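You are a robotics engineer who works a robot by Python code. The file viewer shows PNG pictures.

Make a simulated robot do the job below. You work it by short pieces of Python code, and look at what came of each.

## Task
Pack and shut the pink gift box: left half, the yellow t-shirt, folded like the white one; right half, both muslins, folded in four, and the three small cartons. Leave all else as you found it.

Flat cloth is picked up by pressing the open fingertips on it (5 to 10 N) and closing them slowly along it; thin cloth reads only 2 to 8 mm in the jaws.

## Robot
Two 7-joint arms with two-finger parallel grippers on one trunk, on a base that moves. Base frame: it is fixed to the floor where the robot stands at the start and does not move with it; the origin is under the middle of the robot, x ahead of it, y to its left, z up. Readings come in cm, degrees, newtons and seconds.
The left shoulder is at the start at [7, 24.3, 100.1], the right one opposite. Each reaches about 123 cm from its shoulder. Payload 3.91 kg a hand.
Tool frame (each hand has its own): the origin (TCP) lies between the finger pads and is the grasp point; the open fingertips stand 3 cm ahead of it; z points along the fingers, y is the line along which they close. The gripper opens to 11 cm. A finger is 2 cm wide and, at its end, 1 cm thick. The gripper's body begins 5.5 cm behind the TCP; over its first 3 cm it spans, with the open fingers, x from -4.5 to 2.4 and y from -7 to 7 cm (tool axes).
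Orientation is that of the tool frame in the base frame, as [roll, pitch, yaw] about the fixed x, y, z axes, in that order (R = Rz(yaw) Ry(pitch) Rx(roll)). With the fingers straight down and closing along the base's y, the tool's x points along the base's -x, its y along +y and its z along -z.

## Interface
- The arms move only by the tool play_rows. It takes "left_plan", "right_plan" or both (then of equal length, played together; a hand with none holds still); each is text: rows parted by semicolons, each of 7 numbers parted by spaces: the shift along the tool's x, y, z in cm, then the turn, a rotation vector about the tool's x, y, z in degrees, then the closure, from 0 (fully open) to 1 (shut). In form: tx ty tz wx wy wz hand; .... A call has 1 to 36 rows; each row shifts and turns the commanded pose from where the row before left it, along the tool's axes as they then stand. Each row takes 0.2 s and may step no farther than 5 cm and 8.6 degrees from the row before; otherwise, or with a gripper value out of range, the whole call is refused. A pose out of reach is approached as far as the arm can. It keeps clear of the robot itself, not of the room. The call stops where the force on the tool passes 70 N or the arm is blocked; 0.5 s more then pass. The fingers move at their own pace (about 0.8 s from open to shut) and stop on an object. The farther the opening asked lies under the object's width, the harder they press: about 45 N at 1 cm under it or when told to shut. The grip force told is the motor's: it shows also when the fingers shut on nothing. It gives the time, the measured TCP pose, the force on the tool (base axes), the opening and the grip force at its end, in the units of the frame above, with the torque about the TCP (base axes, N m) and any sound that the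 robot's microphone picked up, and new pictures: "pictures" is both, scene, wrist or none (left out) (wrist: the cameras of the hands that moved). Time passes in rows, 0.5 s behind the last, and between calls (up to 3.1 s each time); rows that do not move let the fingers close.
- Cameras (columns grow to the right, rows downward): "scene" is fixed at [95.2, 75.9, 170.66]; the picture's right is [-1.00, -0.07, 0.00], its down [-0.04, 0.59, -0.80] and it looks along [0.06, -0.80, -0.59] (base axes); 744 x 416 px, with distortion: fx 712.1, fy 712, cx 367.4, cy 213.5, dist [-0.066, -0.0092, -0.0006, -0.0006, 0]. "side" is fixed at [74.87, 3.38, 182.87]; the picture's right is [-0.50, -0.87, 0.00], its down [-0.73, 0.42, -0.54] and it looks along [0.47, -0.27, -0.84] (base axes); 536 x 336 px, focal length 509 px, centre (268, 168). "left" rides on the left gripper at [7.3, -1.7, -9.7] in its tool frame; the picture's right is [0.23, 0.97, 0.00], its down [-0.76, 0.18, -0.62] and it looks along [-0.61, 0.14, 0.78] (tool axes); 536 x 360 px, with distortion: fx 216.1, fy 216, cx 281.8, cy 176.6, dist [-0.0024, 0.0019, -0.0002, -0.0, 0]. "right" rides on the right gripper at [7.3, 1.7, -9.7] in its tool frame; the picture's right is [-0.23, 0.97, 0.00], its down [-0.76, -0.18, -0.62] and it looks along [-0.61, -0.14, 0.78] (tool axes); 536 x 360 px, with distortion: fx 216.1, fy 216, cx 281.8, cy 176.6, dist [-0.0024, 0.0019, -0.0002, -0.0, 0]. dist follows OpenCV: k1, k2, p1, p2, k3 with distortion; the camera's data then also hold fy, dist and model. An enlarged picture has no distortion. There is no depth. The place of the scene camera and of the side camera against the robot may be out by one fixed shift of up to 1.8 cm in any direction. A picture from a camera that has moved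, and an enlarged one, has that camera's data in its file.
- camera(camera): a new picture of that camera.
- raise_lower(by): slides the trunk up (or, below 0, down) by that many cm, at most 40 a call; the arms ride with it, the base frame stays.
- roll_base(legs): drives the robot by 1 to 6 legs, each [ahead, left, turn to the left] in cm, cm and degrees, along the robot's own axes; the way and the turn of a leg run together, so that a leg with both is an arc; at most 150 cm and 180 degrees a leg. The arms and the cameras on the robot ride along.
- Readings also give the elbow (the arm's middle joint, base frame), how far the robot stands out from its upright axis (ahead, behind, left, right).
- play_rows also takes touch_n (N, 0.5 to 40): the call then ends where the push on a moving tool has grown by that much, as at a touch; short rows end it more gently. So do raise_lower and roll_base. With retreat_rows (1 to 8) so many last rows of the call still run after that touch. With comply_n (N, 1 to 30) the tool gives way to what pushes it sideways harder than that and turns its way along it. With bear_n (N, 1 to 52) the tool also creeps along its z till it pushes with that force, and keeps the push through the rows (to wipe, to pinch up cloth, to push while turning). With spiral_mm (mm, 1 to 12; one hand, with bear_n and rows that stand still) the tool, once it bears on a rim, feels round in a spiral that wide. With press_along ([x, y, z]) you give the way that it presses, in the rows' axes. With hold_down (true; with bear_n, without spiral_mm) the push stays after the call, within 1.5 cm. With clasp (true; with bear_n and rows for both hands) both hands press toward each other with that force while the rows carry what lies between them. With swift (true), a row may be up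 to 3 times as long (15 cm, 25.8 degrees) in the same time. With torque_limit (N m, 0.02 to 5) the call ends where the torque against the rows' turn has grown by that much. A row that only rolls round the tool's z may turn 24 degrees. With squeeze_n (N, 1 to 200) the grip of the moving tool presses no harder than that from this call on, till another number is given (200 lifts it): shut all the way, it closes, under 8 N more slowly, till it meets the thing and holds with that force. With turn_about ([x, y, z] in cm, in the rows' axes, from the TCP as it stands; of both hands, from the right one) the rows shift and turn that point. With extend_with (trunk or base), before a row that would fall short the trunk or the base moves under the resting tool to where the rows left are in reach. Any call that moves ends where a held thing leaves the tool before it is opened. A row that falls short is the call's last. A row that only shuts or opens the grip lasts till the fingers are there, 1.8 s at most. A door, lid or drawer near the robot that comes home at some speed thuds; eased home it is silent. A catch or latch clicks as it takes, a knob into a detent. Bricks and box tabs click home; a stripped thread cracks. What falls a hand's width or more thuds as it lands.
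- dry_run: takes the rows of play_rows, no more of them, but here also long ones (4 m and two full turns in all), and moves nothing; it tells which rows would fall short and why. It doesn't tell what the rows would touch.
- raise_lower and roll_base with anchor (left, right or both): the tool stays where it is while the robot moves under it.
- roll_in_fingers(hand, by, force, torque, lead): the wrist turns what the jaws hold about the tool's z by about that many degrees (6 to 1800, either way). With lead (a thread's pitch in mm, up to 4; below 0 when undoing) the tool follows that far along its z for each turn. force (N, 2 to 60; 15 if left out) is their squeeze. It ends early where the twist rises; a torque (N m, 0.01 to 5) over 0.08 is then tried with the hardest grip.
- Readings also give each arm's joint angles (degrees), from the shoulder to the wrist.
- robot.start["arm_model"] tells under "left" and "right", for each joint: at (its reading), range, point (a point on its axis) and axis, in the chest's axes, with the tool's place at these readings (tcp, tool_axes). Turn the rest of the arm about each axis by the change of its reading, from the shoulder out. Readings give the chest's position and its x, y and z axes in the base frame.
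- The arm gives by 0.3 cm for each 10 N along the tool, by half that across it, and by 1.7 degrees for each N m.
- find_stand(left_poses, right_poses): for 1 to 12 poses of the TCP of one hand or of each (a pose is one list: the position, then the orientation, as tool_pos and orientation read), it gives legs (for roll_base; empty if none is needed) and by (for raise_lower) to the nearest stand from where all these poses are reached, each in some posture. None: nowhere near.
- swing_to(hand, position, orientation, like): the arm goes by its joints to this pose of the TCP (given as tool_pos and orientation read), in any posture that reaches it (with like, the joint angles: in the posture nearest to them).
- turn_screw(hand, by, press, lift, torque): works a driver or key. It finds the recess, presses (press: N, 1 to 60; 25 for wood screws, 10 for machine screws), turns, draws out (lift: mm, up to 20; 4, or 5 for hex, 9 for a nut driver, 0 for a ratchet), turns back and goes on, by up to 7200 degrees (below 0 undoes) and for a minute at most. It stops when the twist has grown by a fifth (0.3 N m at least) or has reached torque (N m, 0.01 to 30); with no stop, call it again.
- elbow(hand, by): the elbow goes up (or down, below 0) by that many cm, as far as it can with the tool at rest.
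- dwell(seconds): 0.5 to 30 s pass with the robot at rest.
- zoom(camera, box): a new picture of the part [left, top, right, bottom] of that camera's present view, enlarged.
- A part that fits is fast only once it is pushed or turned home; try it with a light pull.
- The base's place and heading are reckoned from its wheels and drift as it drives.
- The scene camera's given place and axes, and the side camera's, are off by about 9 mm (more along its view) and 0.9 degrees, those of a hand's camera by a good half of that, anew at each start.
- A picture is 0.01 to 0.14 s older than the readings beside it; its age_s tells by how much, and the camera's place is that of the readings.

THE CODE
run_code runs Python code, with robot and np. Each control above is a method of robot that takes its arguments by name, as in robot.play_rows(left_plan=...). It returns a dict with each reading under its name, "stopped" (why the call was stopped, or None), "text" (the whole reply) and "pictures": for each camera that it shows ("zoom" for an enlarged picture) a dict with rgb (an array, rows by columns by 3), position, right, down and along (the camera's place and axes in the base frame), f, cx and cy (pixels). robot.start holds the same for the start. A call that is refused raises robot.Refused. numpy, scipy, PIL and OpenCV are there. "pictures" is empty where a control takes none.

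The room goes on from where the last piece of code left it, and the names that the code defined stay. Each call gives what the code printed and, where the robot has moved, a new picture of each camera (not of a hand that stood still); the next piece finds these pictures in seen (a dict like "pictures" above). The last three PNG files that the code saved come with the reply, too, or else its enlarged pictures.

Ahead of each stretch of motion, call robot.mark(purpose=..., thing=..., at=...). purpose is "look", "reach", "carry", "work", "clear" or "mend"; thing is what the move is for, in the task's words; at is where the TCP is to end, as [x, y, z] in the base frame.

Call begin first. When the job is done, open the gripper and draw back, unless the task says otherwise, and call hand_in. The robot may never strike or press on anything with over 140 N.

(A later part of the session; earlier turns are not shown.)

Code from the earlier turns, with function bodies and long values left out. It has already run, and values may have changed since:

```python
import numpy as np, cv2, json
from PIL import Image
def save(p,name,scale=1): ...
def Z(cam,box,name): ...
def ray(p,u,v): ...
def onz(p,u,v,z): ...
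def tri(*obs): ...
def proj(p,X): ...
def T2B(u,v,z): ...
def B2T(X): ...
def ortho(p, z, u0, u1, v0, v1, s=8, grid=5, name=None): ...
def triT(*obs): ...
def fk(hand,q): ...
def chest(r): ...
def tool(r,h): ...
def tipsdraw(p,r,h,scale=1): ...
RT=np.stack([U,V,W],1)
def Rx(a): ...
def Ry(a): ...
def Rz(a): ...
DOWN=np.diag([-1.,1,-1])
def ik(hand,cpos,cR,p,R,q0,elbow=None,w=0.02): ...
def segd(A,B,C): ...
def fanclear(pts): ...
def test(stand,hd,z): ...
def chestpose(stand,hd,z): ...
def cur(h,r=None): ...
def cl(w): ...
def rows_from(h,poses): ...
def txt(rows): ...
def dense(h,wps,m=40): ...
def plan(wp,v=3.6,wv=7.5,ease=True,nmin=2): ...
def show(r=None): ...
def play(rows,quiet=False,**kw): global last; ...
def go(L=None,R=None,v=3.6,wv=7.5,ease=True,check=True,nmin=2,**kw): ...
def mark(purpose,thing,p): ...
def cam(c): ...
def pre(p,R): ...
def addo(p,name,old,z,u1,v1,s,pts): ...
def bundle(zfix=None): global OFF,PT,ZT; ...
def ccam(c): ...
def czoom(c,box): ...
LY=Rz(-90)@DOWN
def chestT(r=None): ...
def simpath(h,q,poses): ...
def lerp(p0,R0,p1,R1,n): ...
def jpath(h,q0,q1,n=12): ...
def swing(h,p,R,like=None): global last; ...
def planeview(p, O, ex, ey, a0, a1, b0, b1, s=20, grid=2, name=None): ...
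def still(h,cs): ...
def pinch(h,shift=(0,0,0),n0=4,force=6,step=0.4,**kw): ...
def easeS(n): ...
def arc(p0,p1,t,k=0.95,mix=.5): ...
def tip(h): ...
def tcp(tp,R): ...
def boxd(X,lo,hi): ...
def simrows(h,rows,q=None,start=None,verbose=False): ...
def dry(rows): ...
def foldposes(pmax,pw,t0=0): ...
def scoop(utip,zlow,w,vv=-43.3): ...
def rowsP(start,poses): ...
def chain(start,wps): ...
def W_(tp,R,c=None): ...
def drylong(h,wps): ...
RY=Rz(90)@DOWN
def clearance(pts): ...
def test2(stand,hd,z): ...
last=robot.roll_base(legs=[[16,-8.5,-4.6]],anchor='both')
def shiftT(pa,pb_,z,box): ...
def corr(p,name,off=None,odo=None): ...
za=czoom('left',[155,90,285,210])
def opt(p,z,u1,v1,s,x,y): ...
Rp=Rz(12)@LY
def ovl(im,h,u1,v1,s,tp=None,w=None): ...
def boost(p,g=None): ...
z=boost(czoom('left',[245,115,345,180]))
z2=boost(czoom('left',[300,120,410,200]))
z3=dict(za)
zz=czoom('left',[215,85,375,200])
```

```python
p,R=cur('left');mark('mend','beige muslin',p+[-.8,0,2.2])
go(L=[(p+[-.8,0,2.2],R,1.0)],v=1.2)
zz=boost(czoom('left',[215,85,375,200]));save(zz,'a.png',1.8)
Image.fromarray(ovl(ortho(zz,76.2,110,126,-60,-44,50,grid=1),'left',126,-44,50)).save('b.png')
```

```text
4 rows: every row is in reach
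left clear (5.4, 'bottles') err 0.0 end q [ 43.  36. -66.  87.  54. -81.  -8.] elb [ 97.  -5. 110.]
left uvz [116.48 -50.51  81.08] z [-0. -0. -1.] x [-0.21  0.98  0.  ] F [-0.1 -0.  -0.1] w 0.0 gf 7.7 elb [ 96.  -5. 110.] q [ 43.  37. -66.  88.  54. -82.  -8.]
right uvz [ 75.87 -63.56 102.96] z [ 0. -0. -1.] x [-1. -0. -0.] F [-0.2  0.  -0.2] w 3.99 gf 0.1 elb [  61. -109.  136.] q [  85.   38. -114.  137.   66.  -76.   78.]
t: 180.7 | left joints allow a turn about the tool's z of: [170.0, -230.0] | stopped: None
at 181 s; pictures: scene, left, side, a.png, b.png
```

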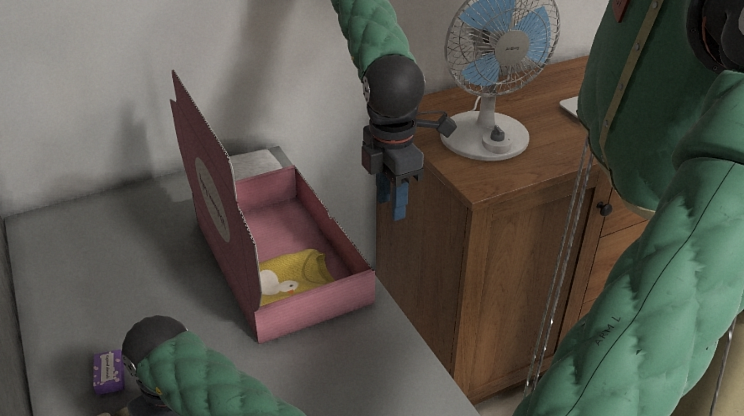

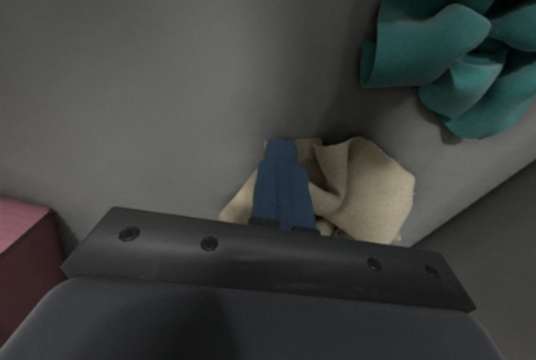

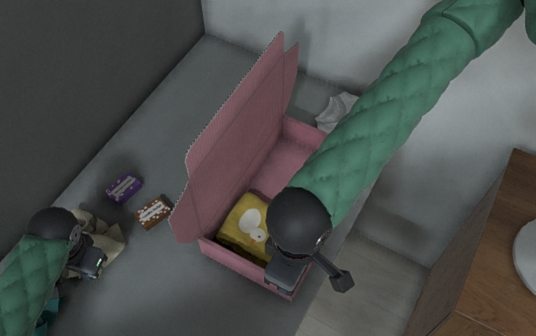

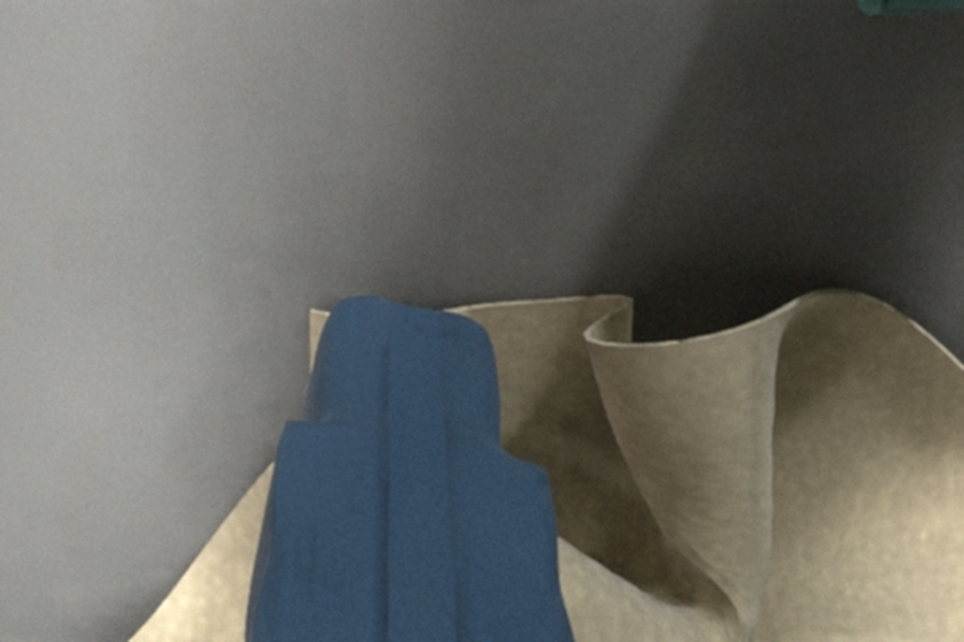

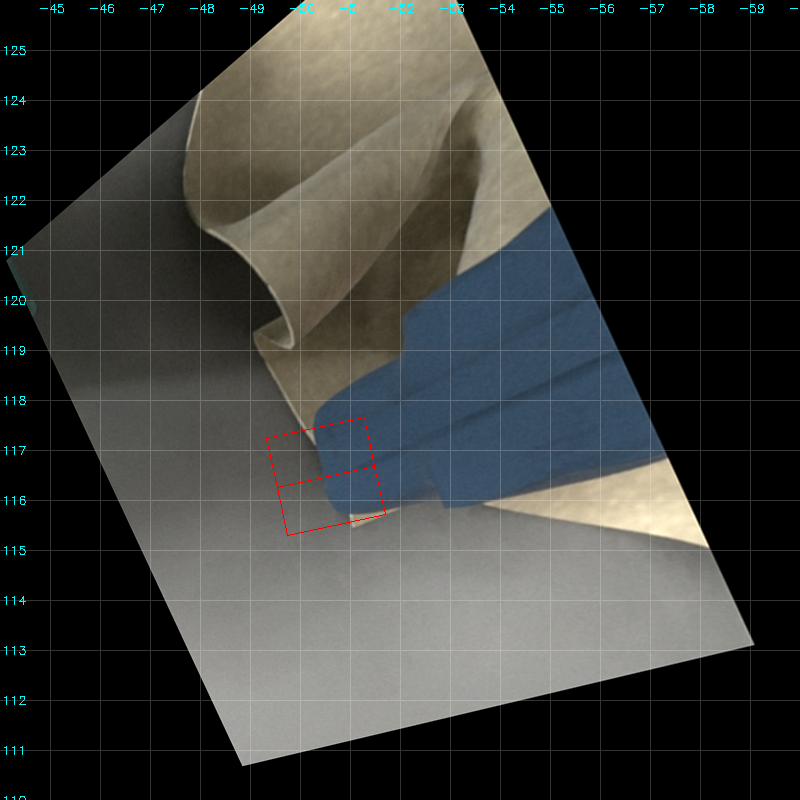

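```python
mark('mend','beige muslin',(117.4,-50.9,79.2))
go(L=[W_((117.4,-50.9,77.9),Rp,cl(2.3))],v=0.5,nmin=3)
zz=boost(czoom('left',[215,85,375,200]));save(zz,'a.png',1.8)
Image.fromarray(ovl(ortho(zz,76.2,110,126,-60,-44,50,grid=1),'left',126,-44,50)).save('b.png')
```

```text
5 rows: every row is in reach
left clear (5.4, 'bottles') err 0.0 end q [ 44.  36. -66.  85.  54. -81.  -9.] elb [ 97.  -6. 110.]
left uvz [117.37 -50.8   80.91] z [-0. -0. -1.] x [-0.21  0.98  0.  ] F [0.  0.2 0. ] w 2.31 gf 0.1 elb [ 97.  -6. 110.] q [ 43.  36. -66.  86.  54. -81.  -8.]
right uvz [ 75.86 -63.55 102.96] z [ 0. -0. -1.] x [-1. -0. -0.] F [-0.4 -0.  -0.2] w 3.99 gf 0.1 elb [  61. -109.  136.] q [  85.   38. -114.  137.   66.  -76.   78.]
t: 181.9 | left joints allow a turn about the tool's z of: [170.0, -230.0] | stopped: None
at 182 s; pictures: scene, left, side, a.png, b.png
```

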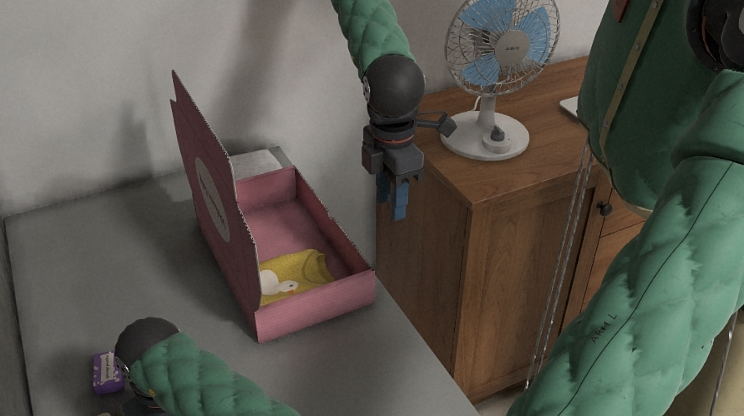

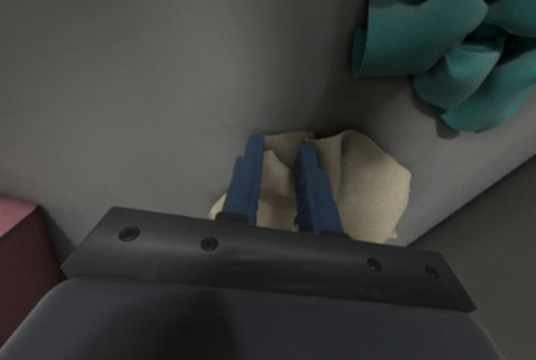

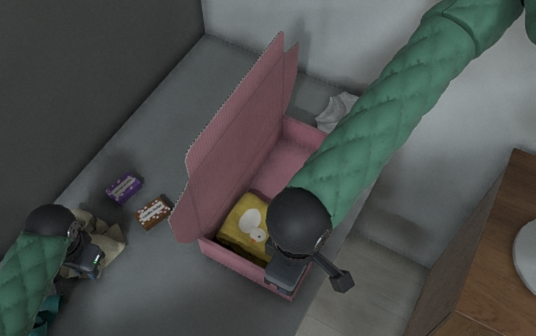

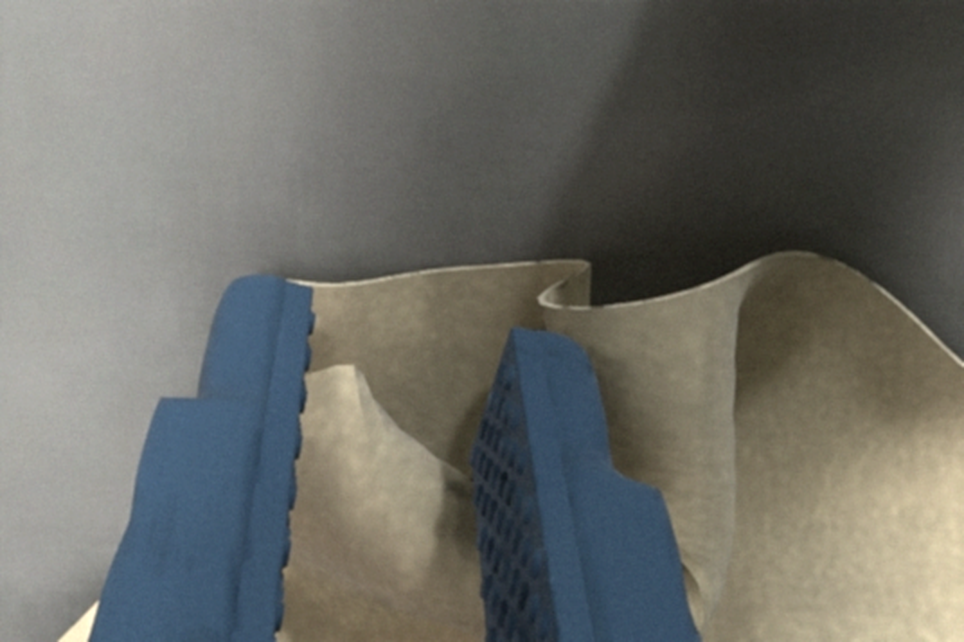

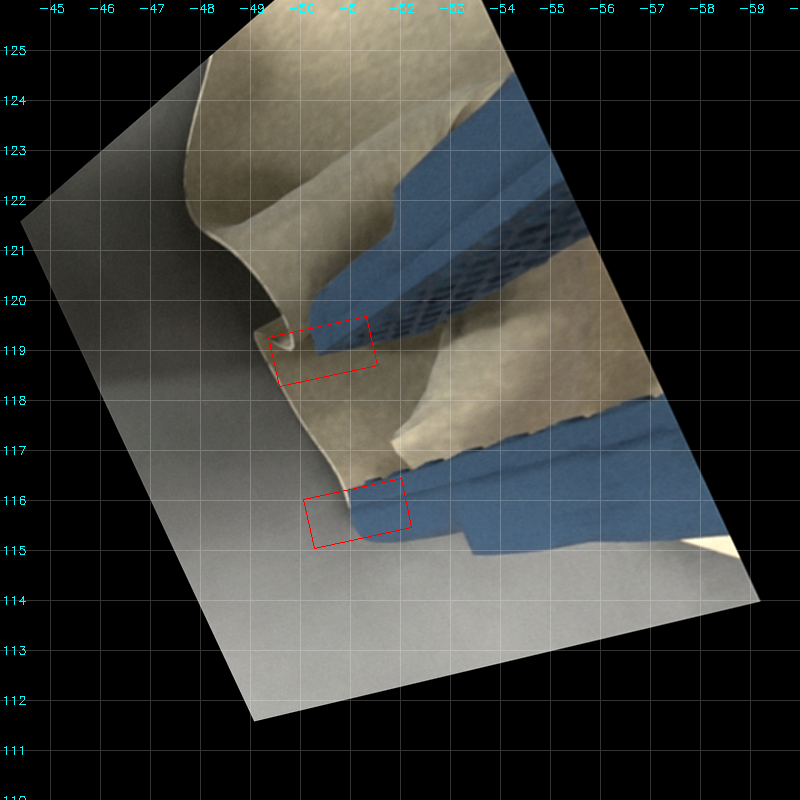

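```python
Ra=Rz(17)@DOWN
mark('reach','beige muslin',(118.7,-61.1,79.2))
go(L=[W_((117.2,-51.5,82.5),Rz(20)@LY,cl(2.8)),W_((118,-58,84),Rz(-15)@DOWN,cl(2.8)),W_((118.7,-61.1,80.5),Ra,cl(2.8))],v=3,wv=8.2)
zz=boost(czoom('left',[195,65,395,215]));save(zz,'a.png',1.8)
Image.fromarray(ovl(ortho(zz,76.3,111,127,-70,-54,50,grid=1),'left',127,-54,50)).save('b.png')
```

```text
15 rows: every row is in reach
left clear (5.4, 'bottles') err 0.0 end q [ 39.  21. -50.  77.  42. -92.  80.] elb [ 94. -18. 104.]
left uvz [118.61 -61.21  83.53] z [ 0.  0. -1.] x [-0.96 -0.29 -0.  ] F [0.3 0.1 0.1] w 2.79 gf 0.1 elb [ 93. -17. 104.] q [ 39.  22. -50.  79.  42. -92.  80.]
right uvz [ 75.81 -63.62 102.96] z [ 0. -0. -1.] x [-1. -0. -0.] F [-0.2 -0.1 -0.3] w 3.99 gf 0.1 elb [  61. -109.  136.] q [  85.   38. -114.  137.   66.  -76.   78.]
t: 185.4 | left joints allow a turn about the tool's z of: [260.0, -120.0] | stopped: None
at 185 s; pictures: scene, left, side, a.png, b.png
```

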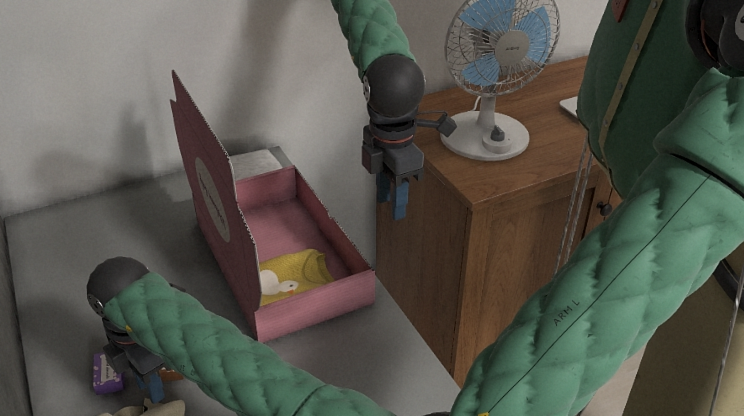

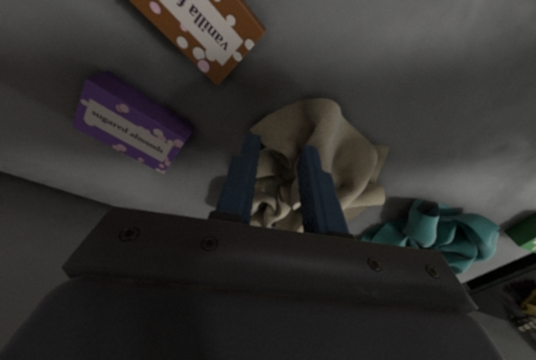

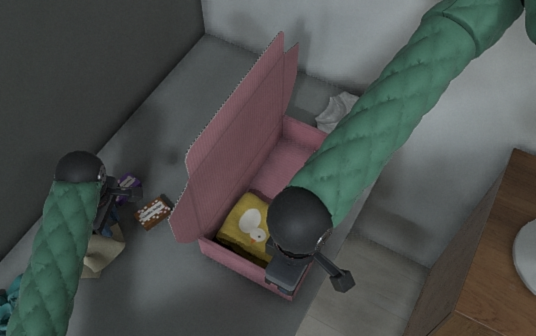

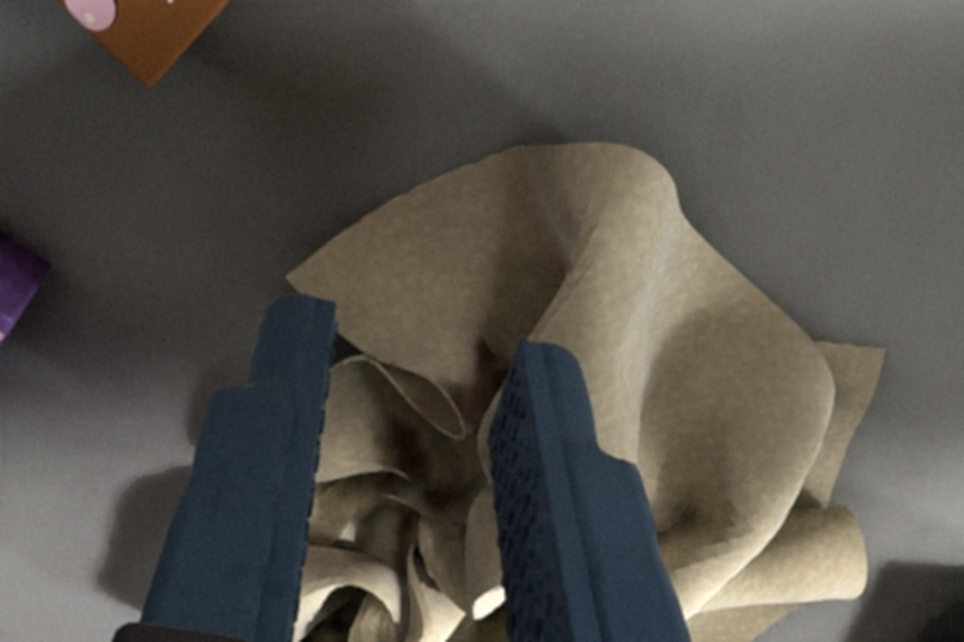

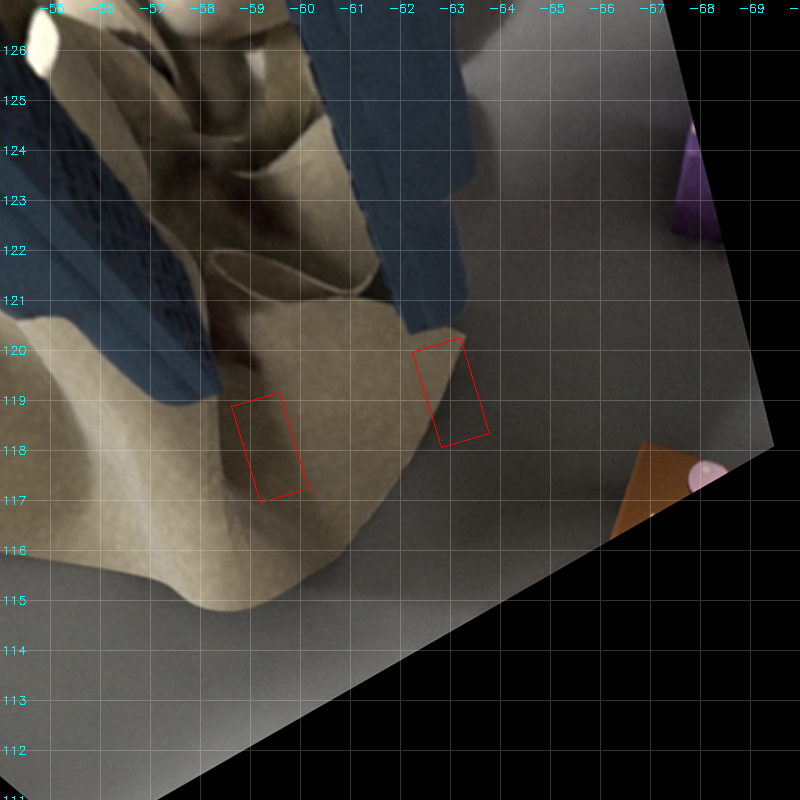

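```python
Ra=Rz(23)@DOWN
go(L=[W_((119.05,-61.0,76.6),Ra,cl(2.8))],v=1.4)
pinch('left',np.array([-.4,.92,0])*0.8,n0=3,force=7)
save(boost(czoom('left',[195,65,395,215])),'a.png',1.8)
```

```text
5 rows: every row is in reach
left clear (11.8, 'lid') err 0.0 end q [ 38.  20. -50.  73.  40. -88.  84.] elb [ 93. -19. 103.]
left uvz [119.12 -60.98  79.64] z [ 0.  0. -1.] x [-0.92 -0.39 -0.  ] F [ 0.1 -0.4  0.6] w 2.79 gf 0.1 elb [ 92. -18. 103.] q [ 38.  20. -49.  74.  40. -89.  84.]
right uvz [ 75.81 -63.64 102.95] z [ 0. -0. -1.] x [-1. -0. -0.] F [-0.2 -0.1 -0.4] w 3.99 gf 0.1 elb [  61. -109.  136.] q [  85.   38. -114.  137.   66.  -76.   78.]
t: 187.5 | left joints allow a turn about the tool's z of: [270.0, -120.0] | stopped: None
left uvz [118.81 -60.38  79.18] z [ 0.  0. -1.] x [-0.92 -0.39 -0.  ] F [-0.3 -1.3  7.4] w 0.18 gf 31.8 elb [ 92. -18. 103.] q [ 37.  21. -49.  75.  40. -89.  84.]
right uvz [ 75.79 -63.64 102.96] z [ 0. -0. -1.] x [-1. -0. -0.] F [-0.2 -0.1 -0.3] w 3.99 gf 0.0 elb [  61. -109.  136.] q [  85.   38. -114.  137.   66.  -76.   78.]
t: 189.9 | left joints allow a turn about the tool's z of: [270.0, -120.0] | stopped: None
at 190 s; pictures: scene, left, side, a.png
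```

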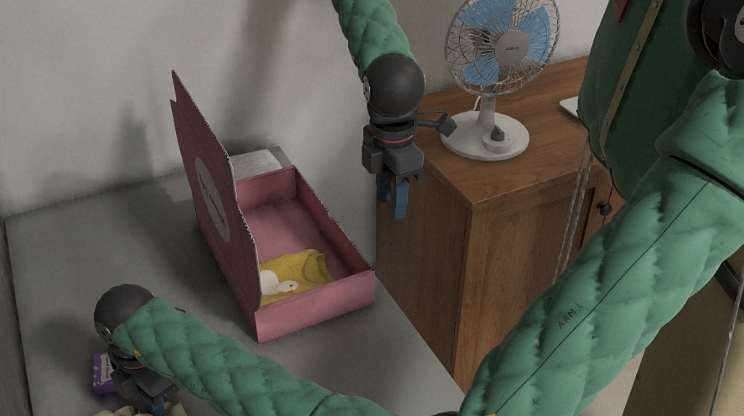

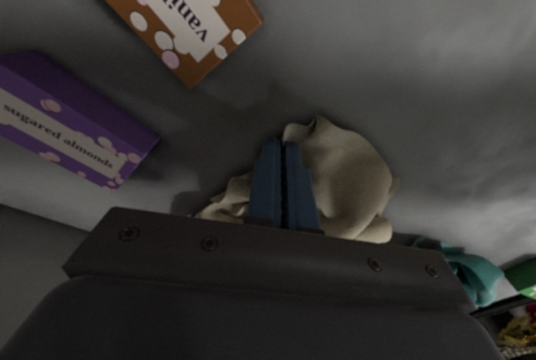

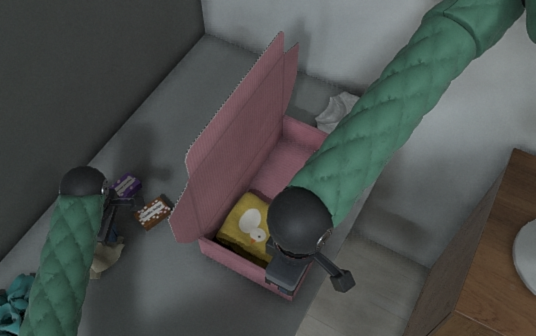

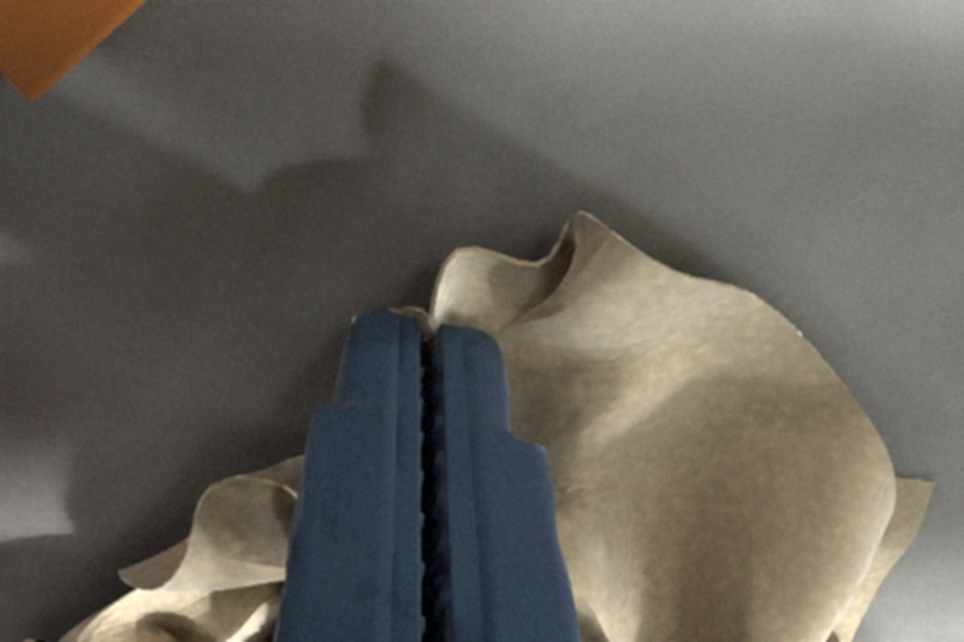

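```python
wp=[W_((118,-59,84),Ra),W_((113,-54,98),Rz(-5)@DOWN),W_((102,-45,108),Rz(-45)@DOWN),W_((90,-37,113),LY)]
mark('carry','beige muslin',wp[-1][0])
go(L=wp,v=3.0,wv=7)
hl=boost(ccam('left'));hr=boost(ccam('right'));save(hl,'a.png',2);save(hr,'b.png',2)
```

```text
23 rows: every row is in reach
left clear (5.5, 'bottles') err 0.0 end q [  42.   55.  -48.  143.   74. -110.   10.] elb [ 95.  10. 119.]
left uvz [ 89.91 -36.76 115.61] z [-0.   -0.01 -1.  ] x [-0.01  1.   -0.01] F [ 0.3 -0.2 -0.3] w 0.18 gf 31.4 elb [ 96.  12. 125.] q [  51.   60.  -59.  144.   76. -102.   13.]
right uvz [ 75.88 -63.48 102.96] z [ 0. -0. -1.] x [-1. -0. -0.] F [-0.4 -0.  -0.1] w 3.99 gf 0.0 elb [  61. -109.  136.] q [  85.   38. -114.  137.   66.  -76.   78.]
t: 195.6 | left joints allow a turn about the tool's z of: [180.0, -160.0] | stopped: None
at 196 s; pictures: scene, left, side, a.png, b.png
```

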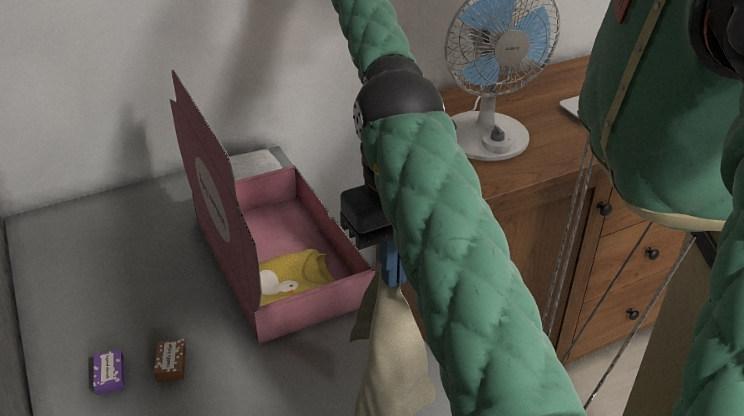

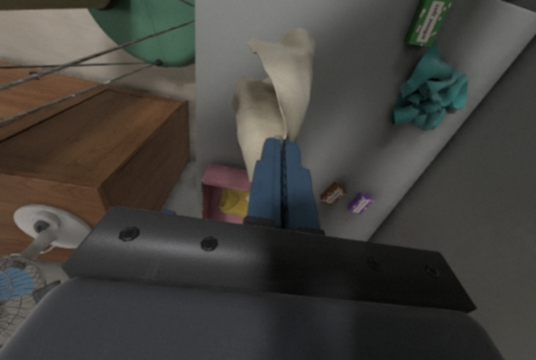

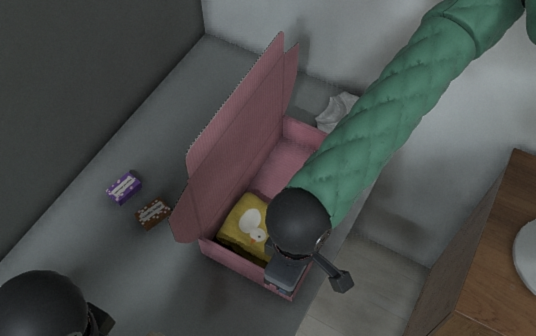

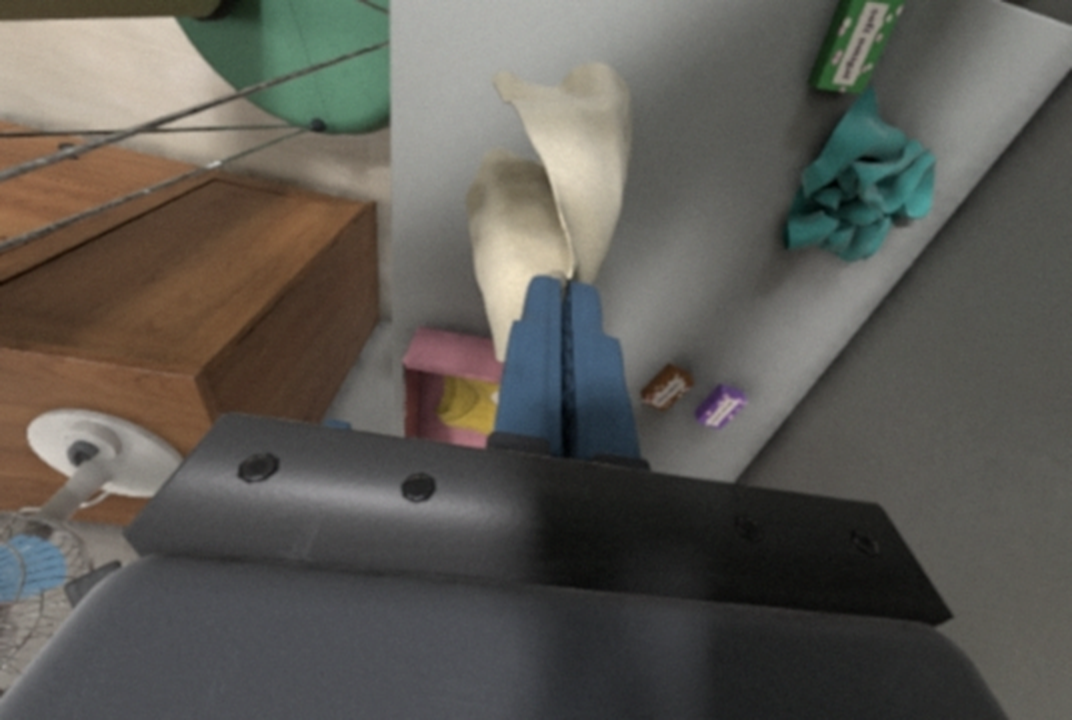

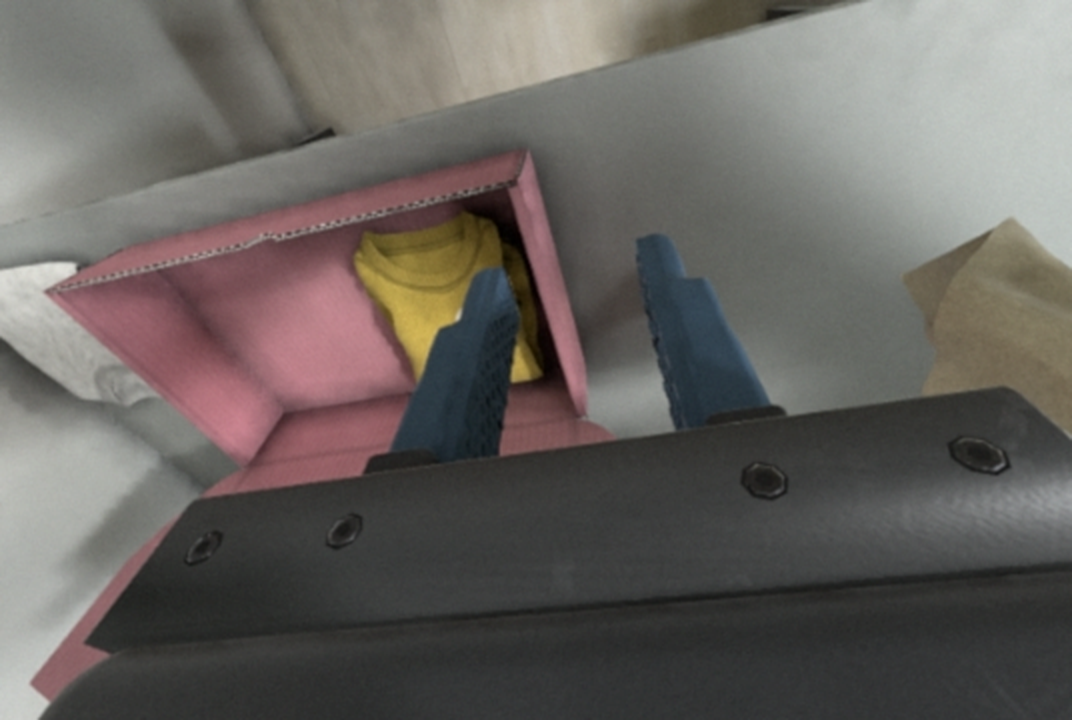

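```python
za=boost(czoom('scene',[330,270,460,416]));zb=boost(czoom('left',[205,15,345,195]));zc=boost(czoom('right',[420,90,536,230]))
save(za,'a.png',1.7);save(zb,'b.png',1.8);save(zc,'c.png',1.8)
```

```text
at 199 s; pictures: a.png, b.png, c.png
```

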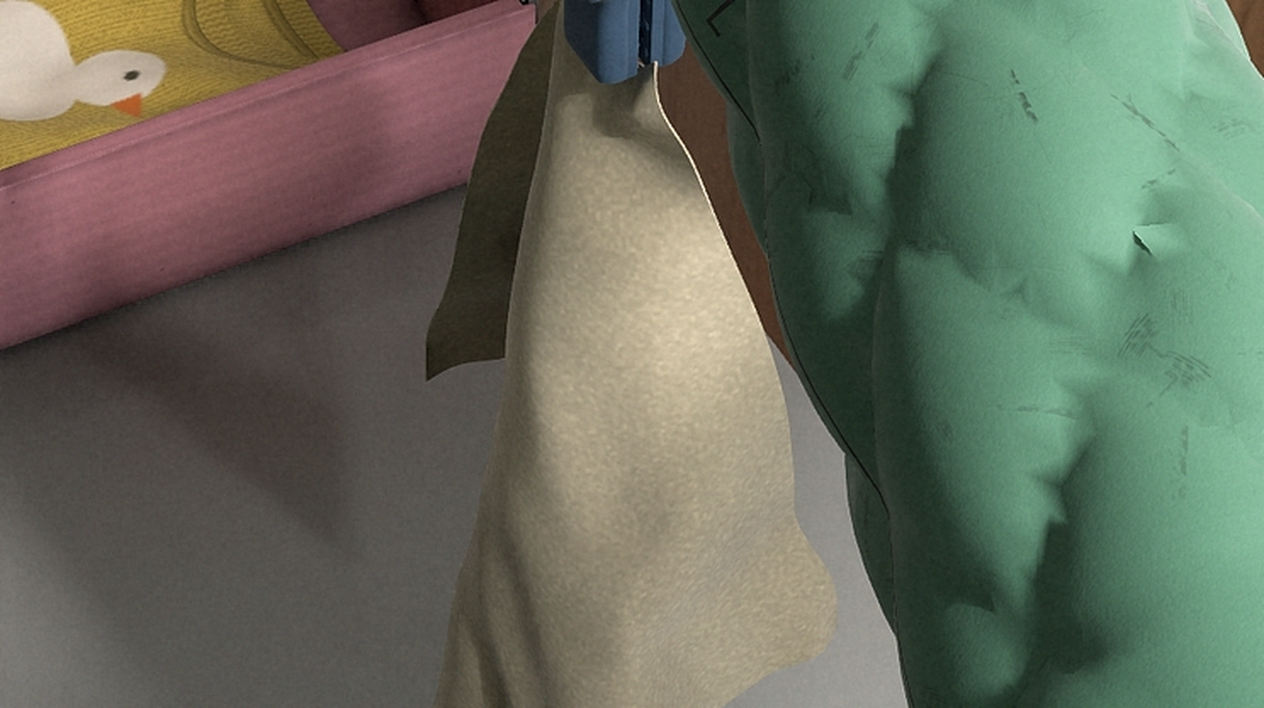

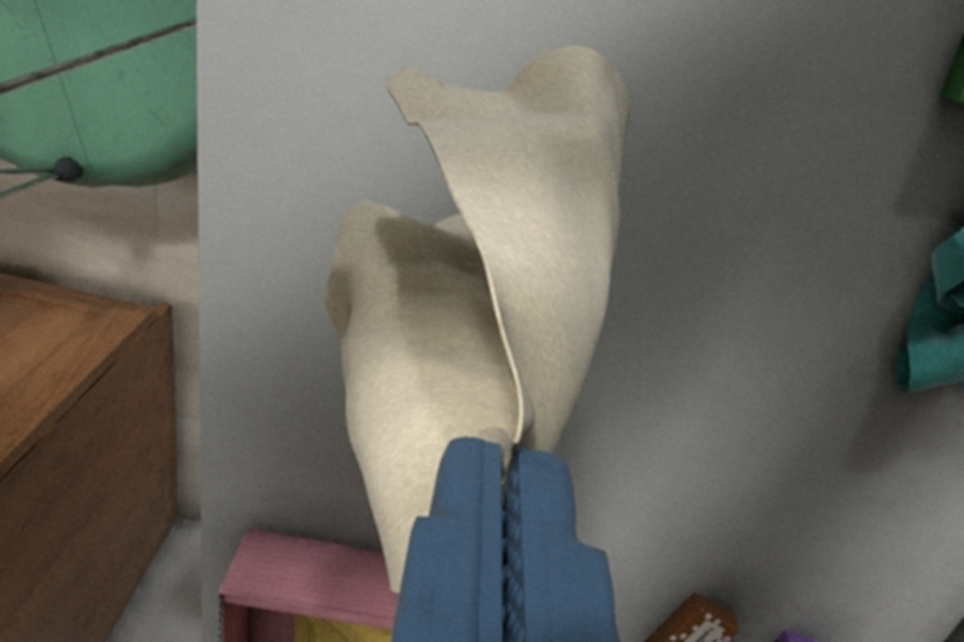

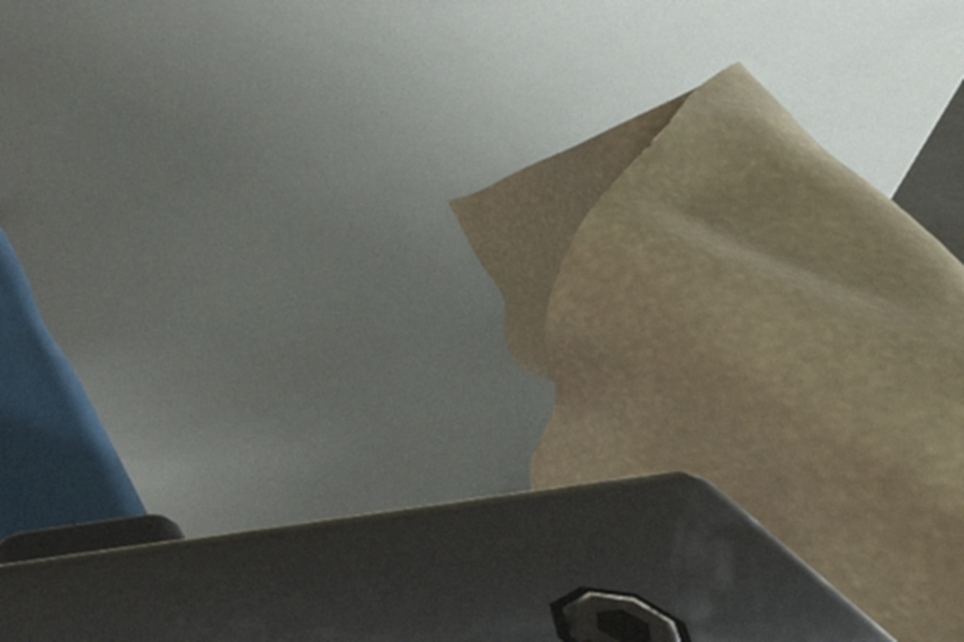

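```python
print(triT((za,427/1.7,380/1.7),(zc,449/1.8,201/1.8)))
o,d=ray(za,427/1.7,380/1.7);A=tip('left');s2=ccam('side');hr=ccam('right');hl=ccam('left')
for z in(96,93,90,87,84):
    X=o+d*(z-o[2])/d[2];print(B2T(X).round(1),'from A',np.linalg.norm(B2T(X)-A).round(1),'side',proj(s2,X).round(),'right',proj(hr,X).round(),'left',proj(hl,X).round())
for z in(76.5,78,80,82): print(z,B2T(onz(zc,449/1.8,201/1.8,z)).round(1))
save(boost(czoom('side',[100,290,220,336])),'a.png',1.5)
```

```text
(array([ 88. , -46.7,  88.6]), [2.75, 2.75])
[ 92.9 -42.7  96. ] from A 17.9 side [[139. 343.]] right [[501. 219.]] left [[291. 129.]]
[ 91.8 -45.1  93. ] from A 21.4 side [[156. 338.]] right [[463. 196.]] left [[280. 133.]]
[ 90.6 -47.5  90. ] from A 25.0 side [[173. 334.]] right [[431. 177.]] left [[271. 135.]]
[ 89.5 -49.9  87. ] from A 28.8 side [[188. 329.]] right [[402. 160.]] left [[263. 138.]]
[ 88.4 -52.3  84. ] from A 32.6 side [[202. 325.]] right [[378. 145.]] left [[257. 139.]]
76.5 [ 93.9 -36.8  76.5]
78 [ 92.9 -37.9  78. ]
80 [ 91.5 -39.3  80. ]
82 [ 90.1 -40.7  82. ]
at 202 s; pictures: a.png
```

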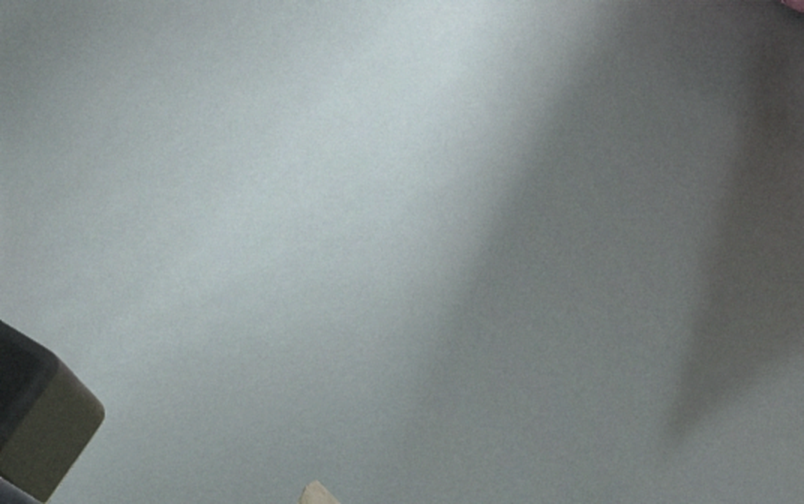

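```python
zs_=czoom('side',[100,290,220,336])
D,e=triT((za,427/1.7,380/1.7),(zs_,316/1.5,481/1.5));print(D,e,np.linalg.norm(D-A))
for z in(100,97,94,91):print(z,B2T(onz(zs_,316/1.5,481/1.5,z)).round(1))
for nm,px in[('edge low',(428,335)),('edge mid',(452,270)),('edge up',(484,135)),('bottom edge',(505,357))]:
    o,d=ray(za,px[0]/1.7,px[1]/1.7);o=B2T(o);d=B2T(d);print(nm,[(o+d*(vv-o[1])/d[1]).round(1).tolist() for vv in(-42,-44)])
save(czoom('side',[125,315,175,336]),'a.png',1.5)
```

```text
[ 92.7 -44.5  94.5] [0.66, 0.66] 19.884783170704978
100 [ 91.4 -44.4 100. ]
97 [ 92.4 -44.7  97. ]
94 [ 93.4 -45.   94. ]
91 [ 94.4 -45.3  91. ]
edge low [[93.2, -42.0, 98.7], [92.2, -44.0, 96.3]]
edge mid [[92.4, -42.0, 100.9], [91.4, -44.0, 98.6]]
edge up [[91.4, -42.0, 105.6], [90.4, -44.0, 103.4]]
bottom edge [[90.8, -42.0, 96.6], [89.8, -44.0, 94.1]]
at 202 s; pictures: a.png
```

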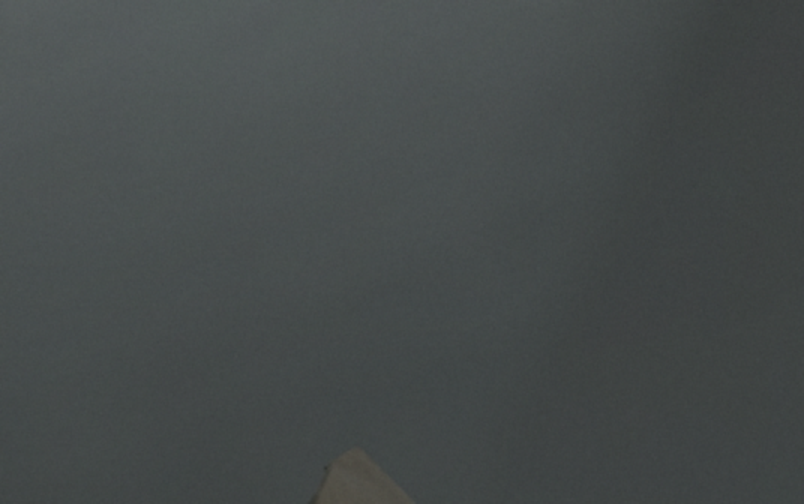

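```python
LF=Rz(180)@DOWN
Rs=Rx(58)@RY
print(Rs.round(2))
mark('reach','beige muslin',tcp((83,-49,97),Rs))
go(L=[W_((91,-37,112.3),Rz(-45)@LY),W_((92,-37,112),LF)],R=[W_((79,-58,100),Rx(25)@Rz(50)@DOWN,cl(4)),W_((83.5,-50,97),Rs,cl(4))],v=3,wv=6.5)
robot.dwell(seconds=1.0)
hl=boost(ccam('left'));hr=boost(ccam('right'));save(hl,'a.png',2);save(hr,'b.png',2)
```

```text
[[-0.   -1.    0.  ]
 [-0.53  0.    0.85]
 [-0.85  0.   -0.53]]
19 rows: every row is in reach
left clear (16.7, 'bottles') err 0.0 end q [ 56.  60. -65. 141.  76. -99. -80.] elb [ 97.  12. 127.]
right clear (5.4, 'fan') err 0.0 end q [  63.   41. -100.  119.  110.  -35.  -65.] elb [  55. -108.  122.]
left uvz [ 92.03 -37.03 114.98] z [-0.  0. -1.] x [ 1.   -0.01 -0.  ] F [ 0.3 -0.3  0.1] w 0.18 gf 31.7 elb [ 97.  12. 127.] q [ 56.  61. -65. 142.  76. -99. -80.]
right uvz [ 83.37 -52.67  98.58] z [ 0.    0.85 -0.53] x [-0.   -0.53 -0.85] F [-0.6 -0.4 -0.1] w 3.99 gf 0.1 elb [  56. -108.  123.] q [  65.   41. -102.  120.  110.  -33.  -64.]
t: 206.6 | left joints allow a turn about the tool's z of: [90.0, -250.0] | right joints allow a turn about the tool's z of: [280.0, -110.0] | stopped: None
at 208 s; pictures: scene, right, left, side, a.png, b.png
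```

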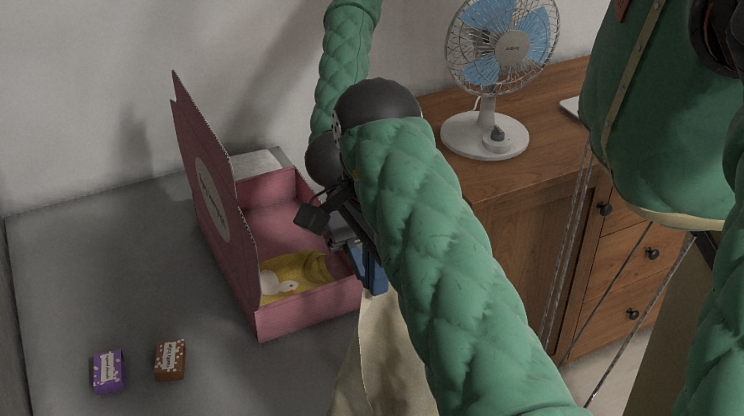

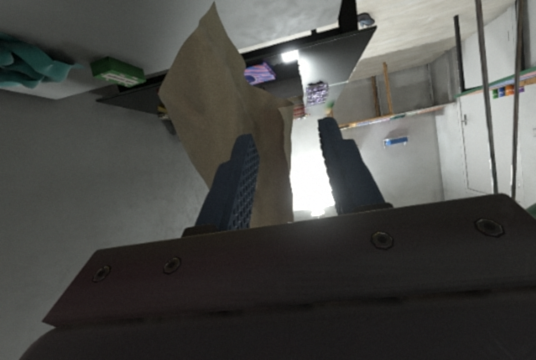

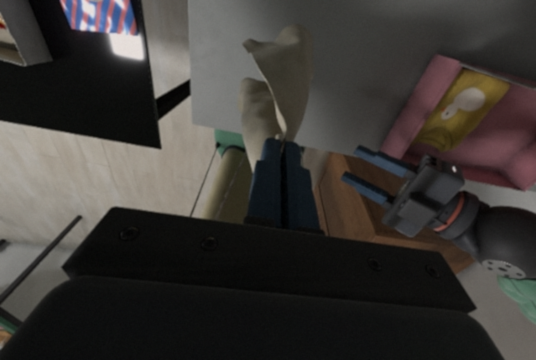

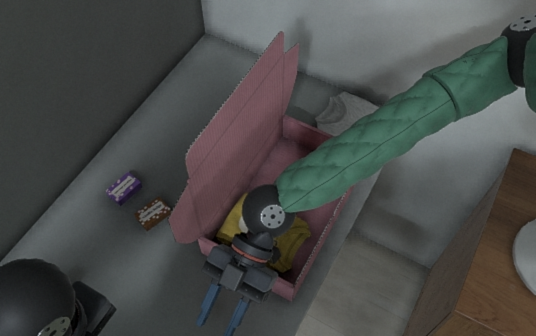

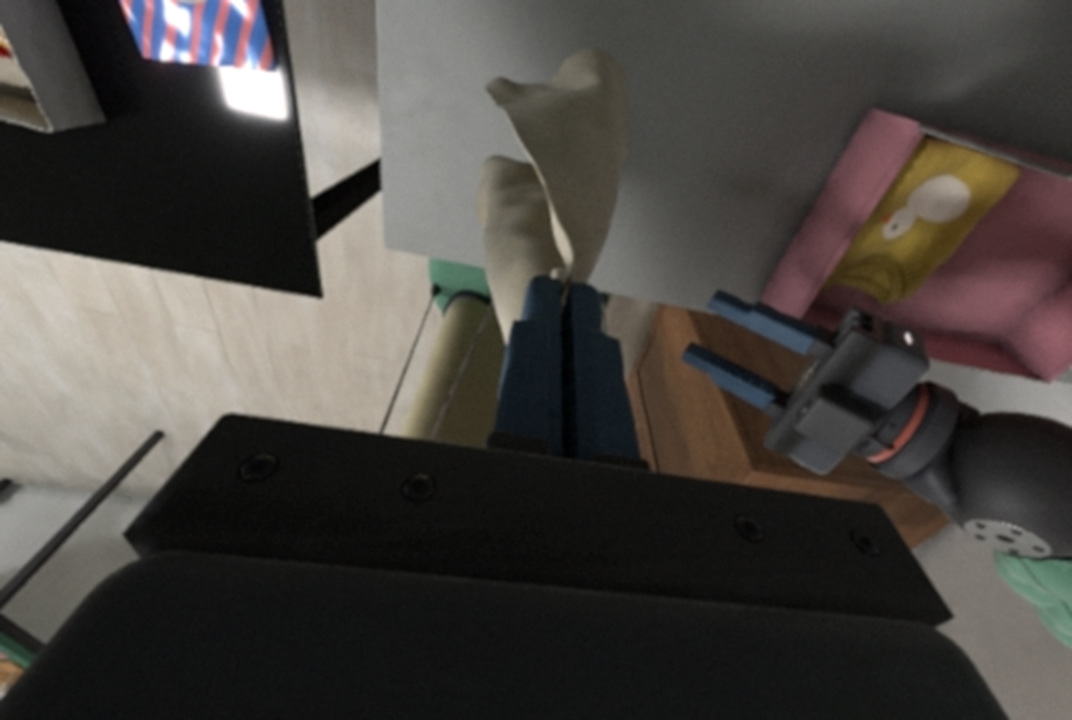

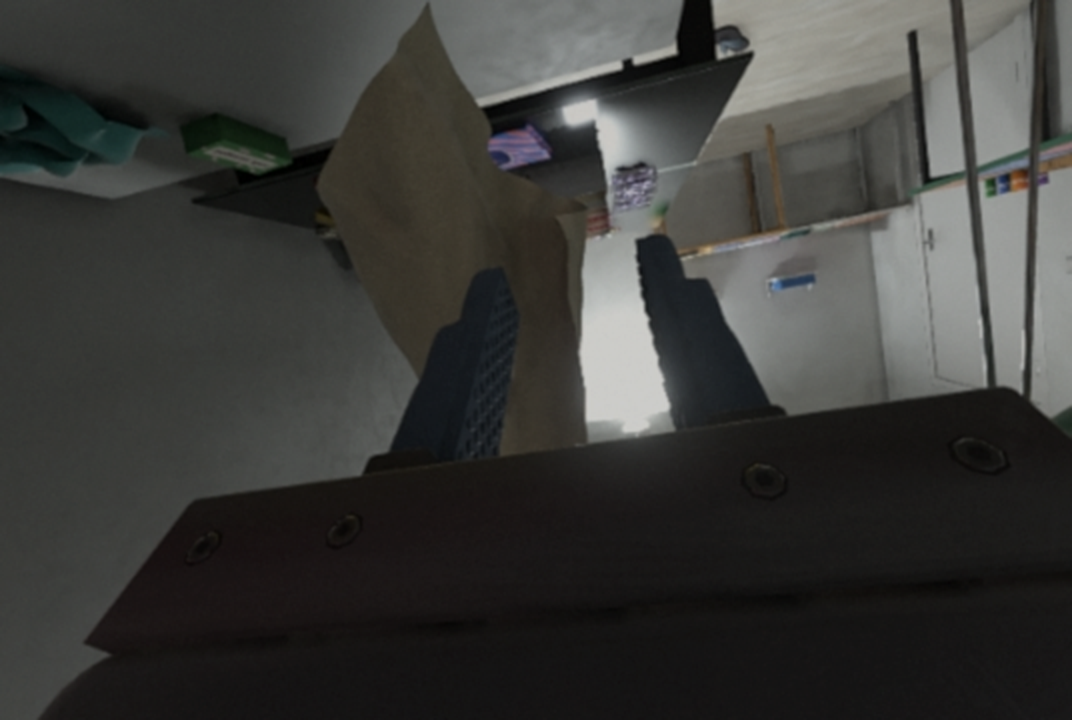

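```python
last=robot.dwell(seconds=0.5) if False else last
zr=czoom('right',[225,65,335,165]);g=dict(zr);a=zr['rgb'].astype(float);g['rgb']=np.clip(a*2.6,0,255).astype(np.uint8)
Dp=np.array([84.2,-39.4,93.2]);im=np.array(Image.fromarray(g['rgb']).resize((1072,720),Image.LANCZOS))
for dd in([0,0,0],[1,0,0],[0,0,1],[0,1,0]):
    px=proj(zr,RT@(Dp+dd))[0]*2;cv2.circle(im,tuple(int(x) for x in px),4,(255,0,0) if sum(dd)==0 else (0,255,255),-1)
Image.fromarray(im).save('a.png');print(B2T(zr['position']))
```

```text
[ 82.14699537 -63.79186338  97.74437099]
at 208 s; pictures: a.png
```

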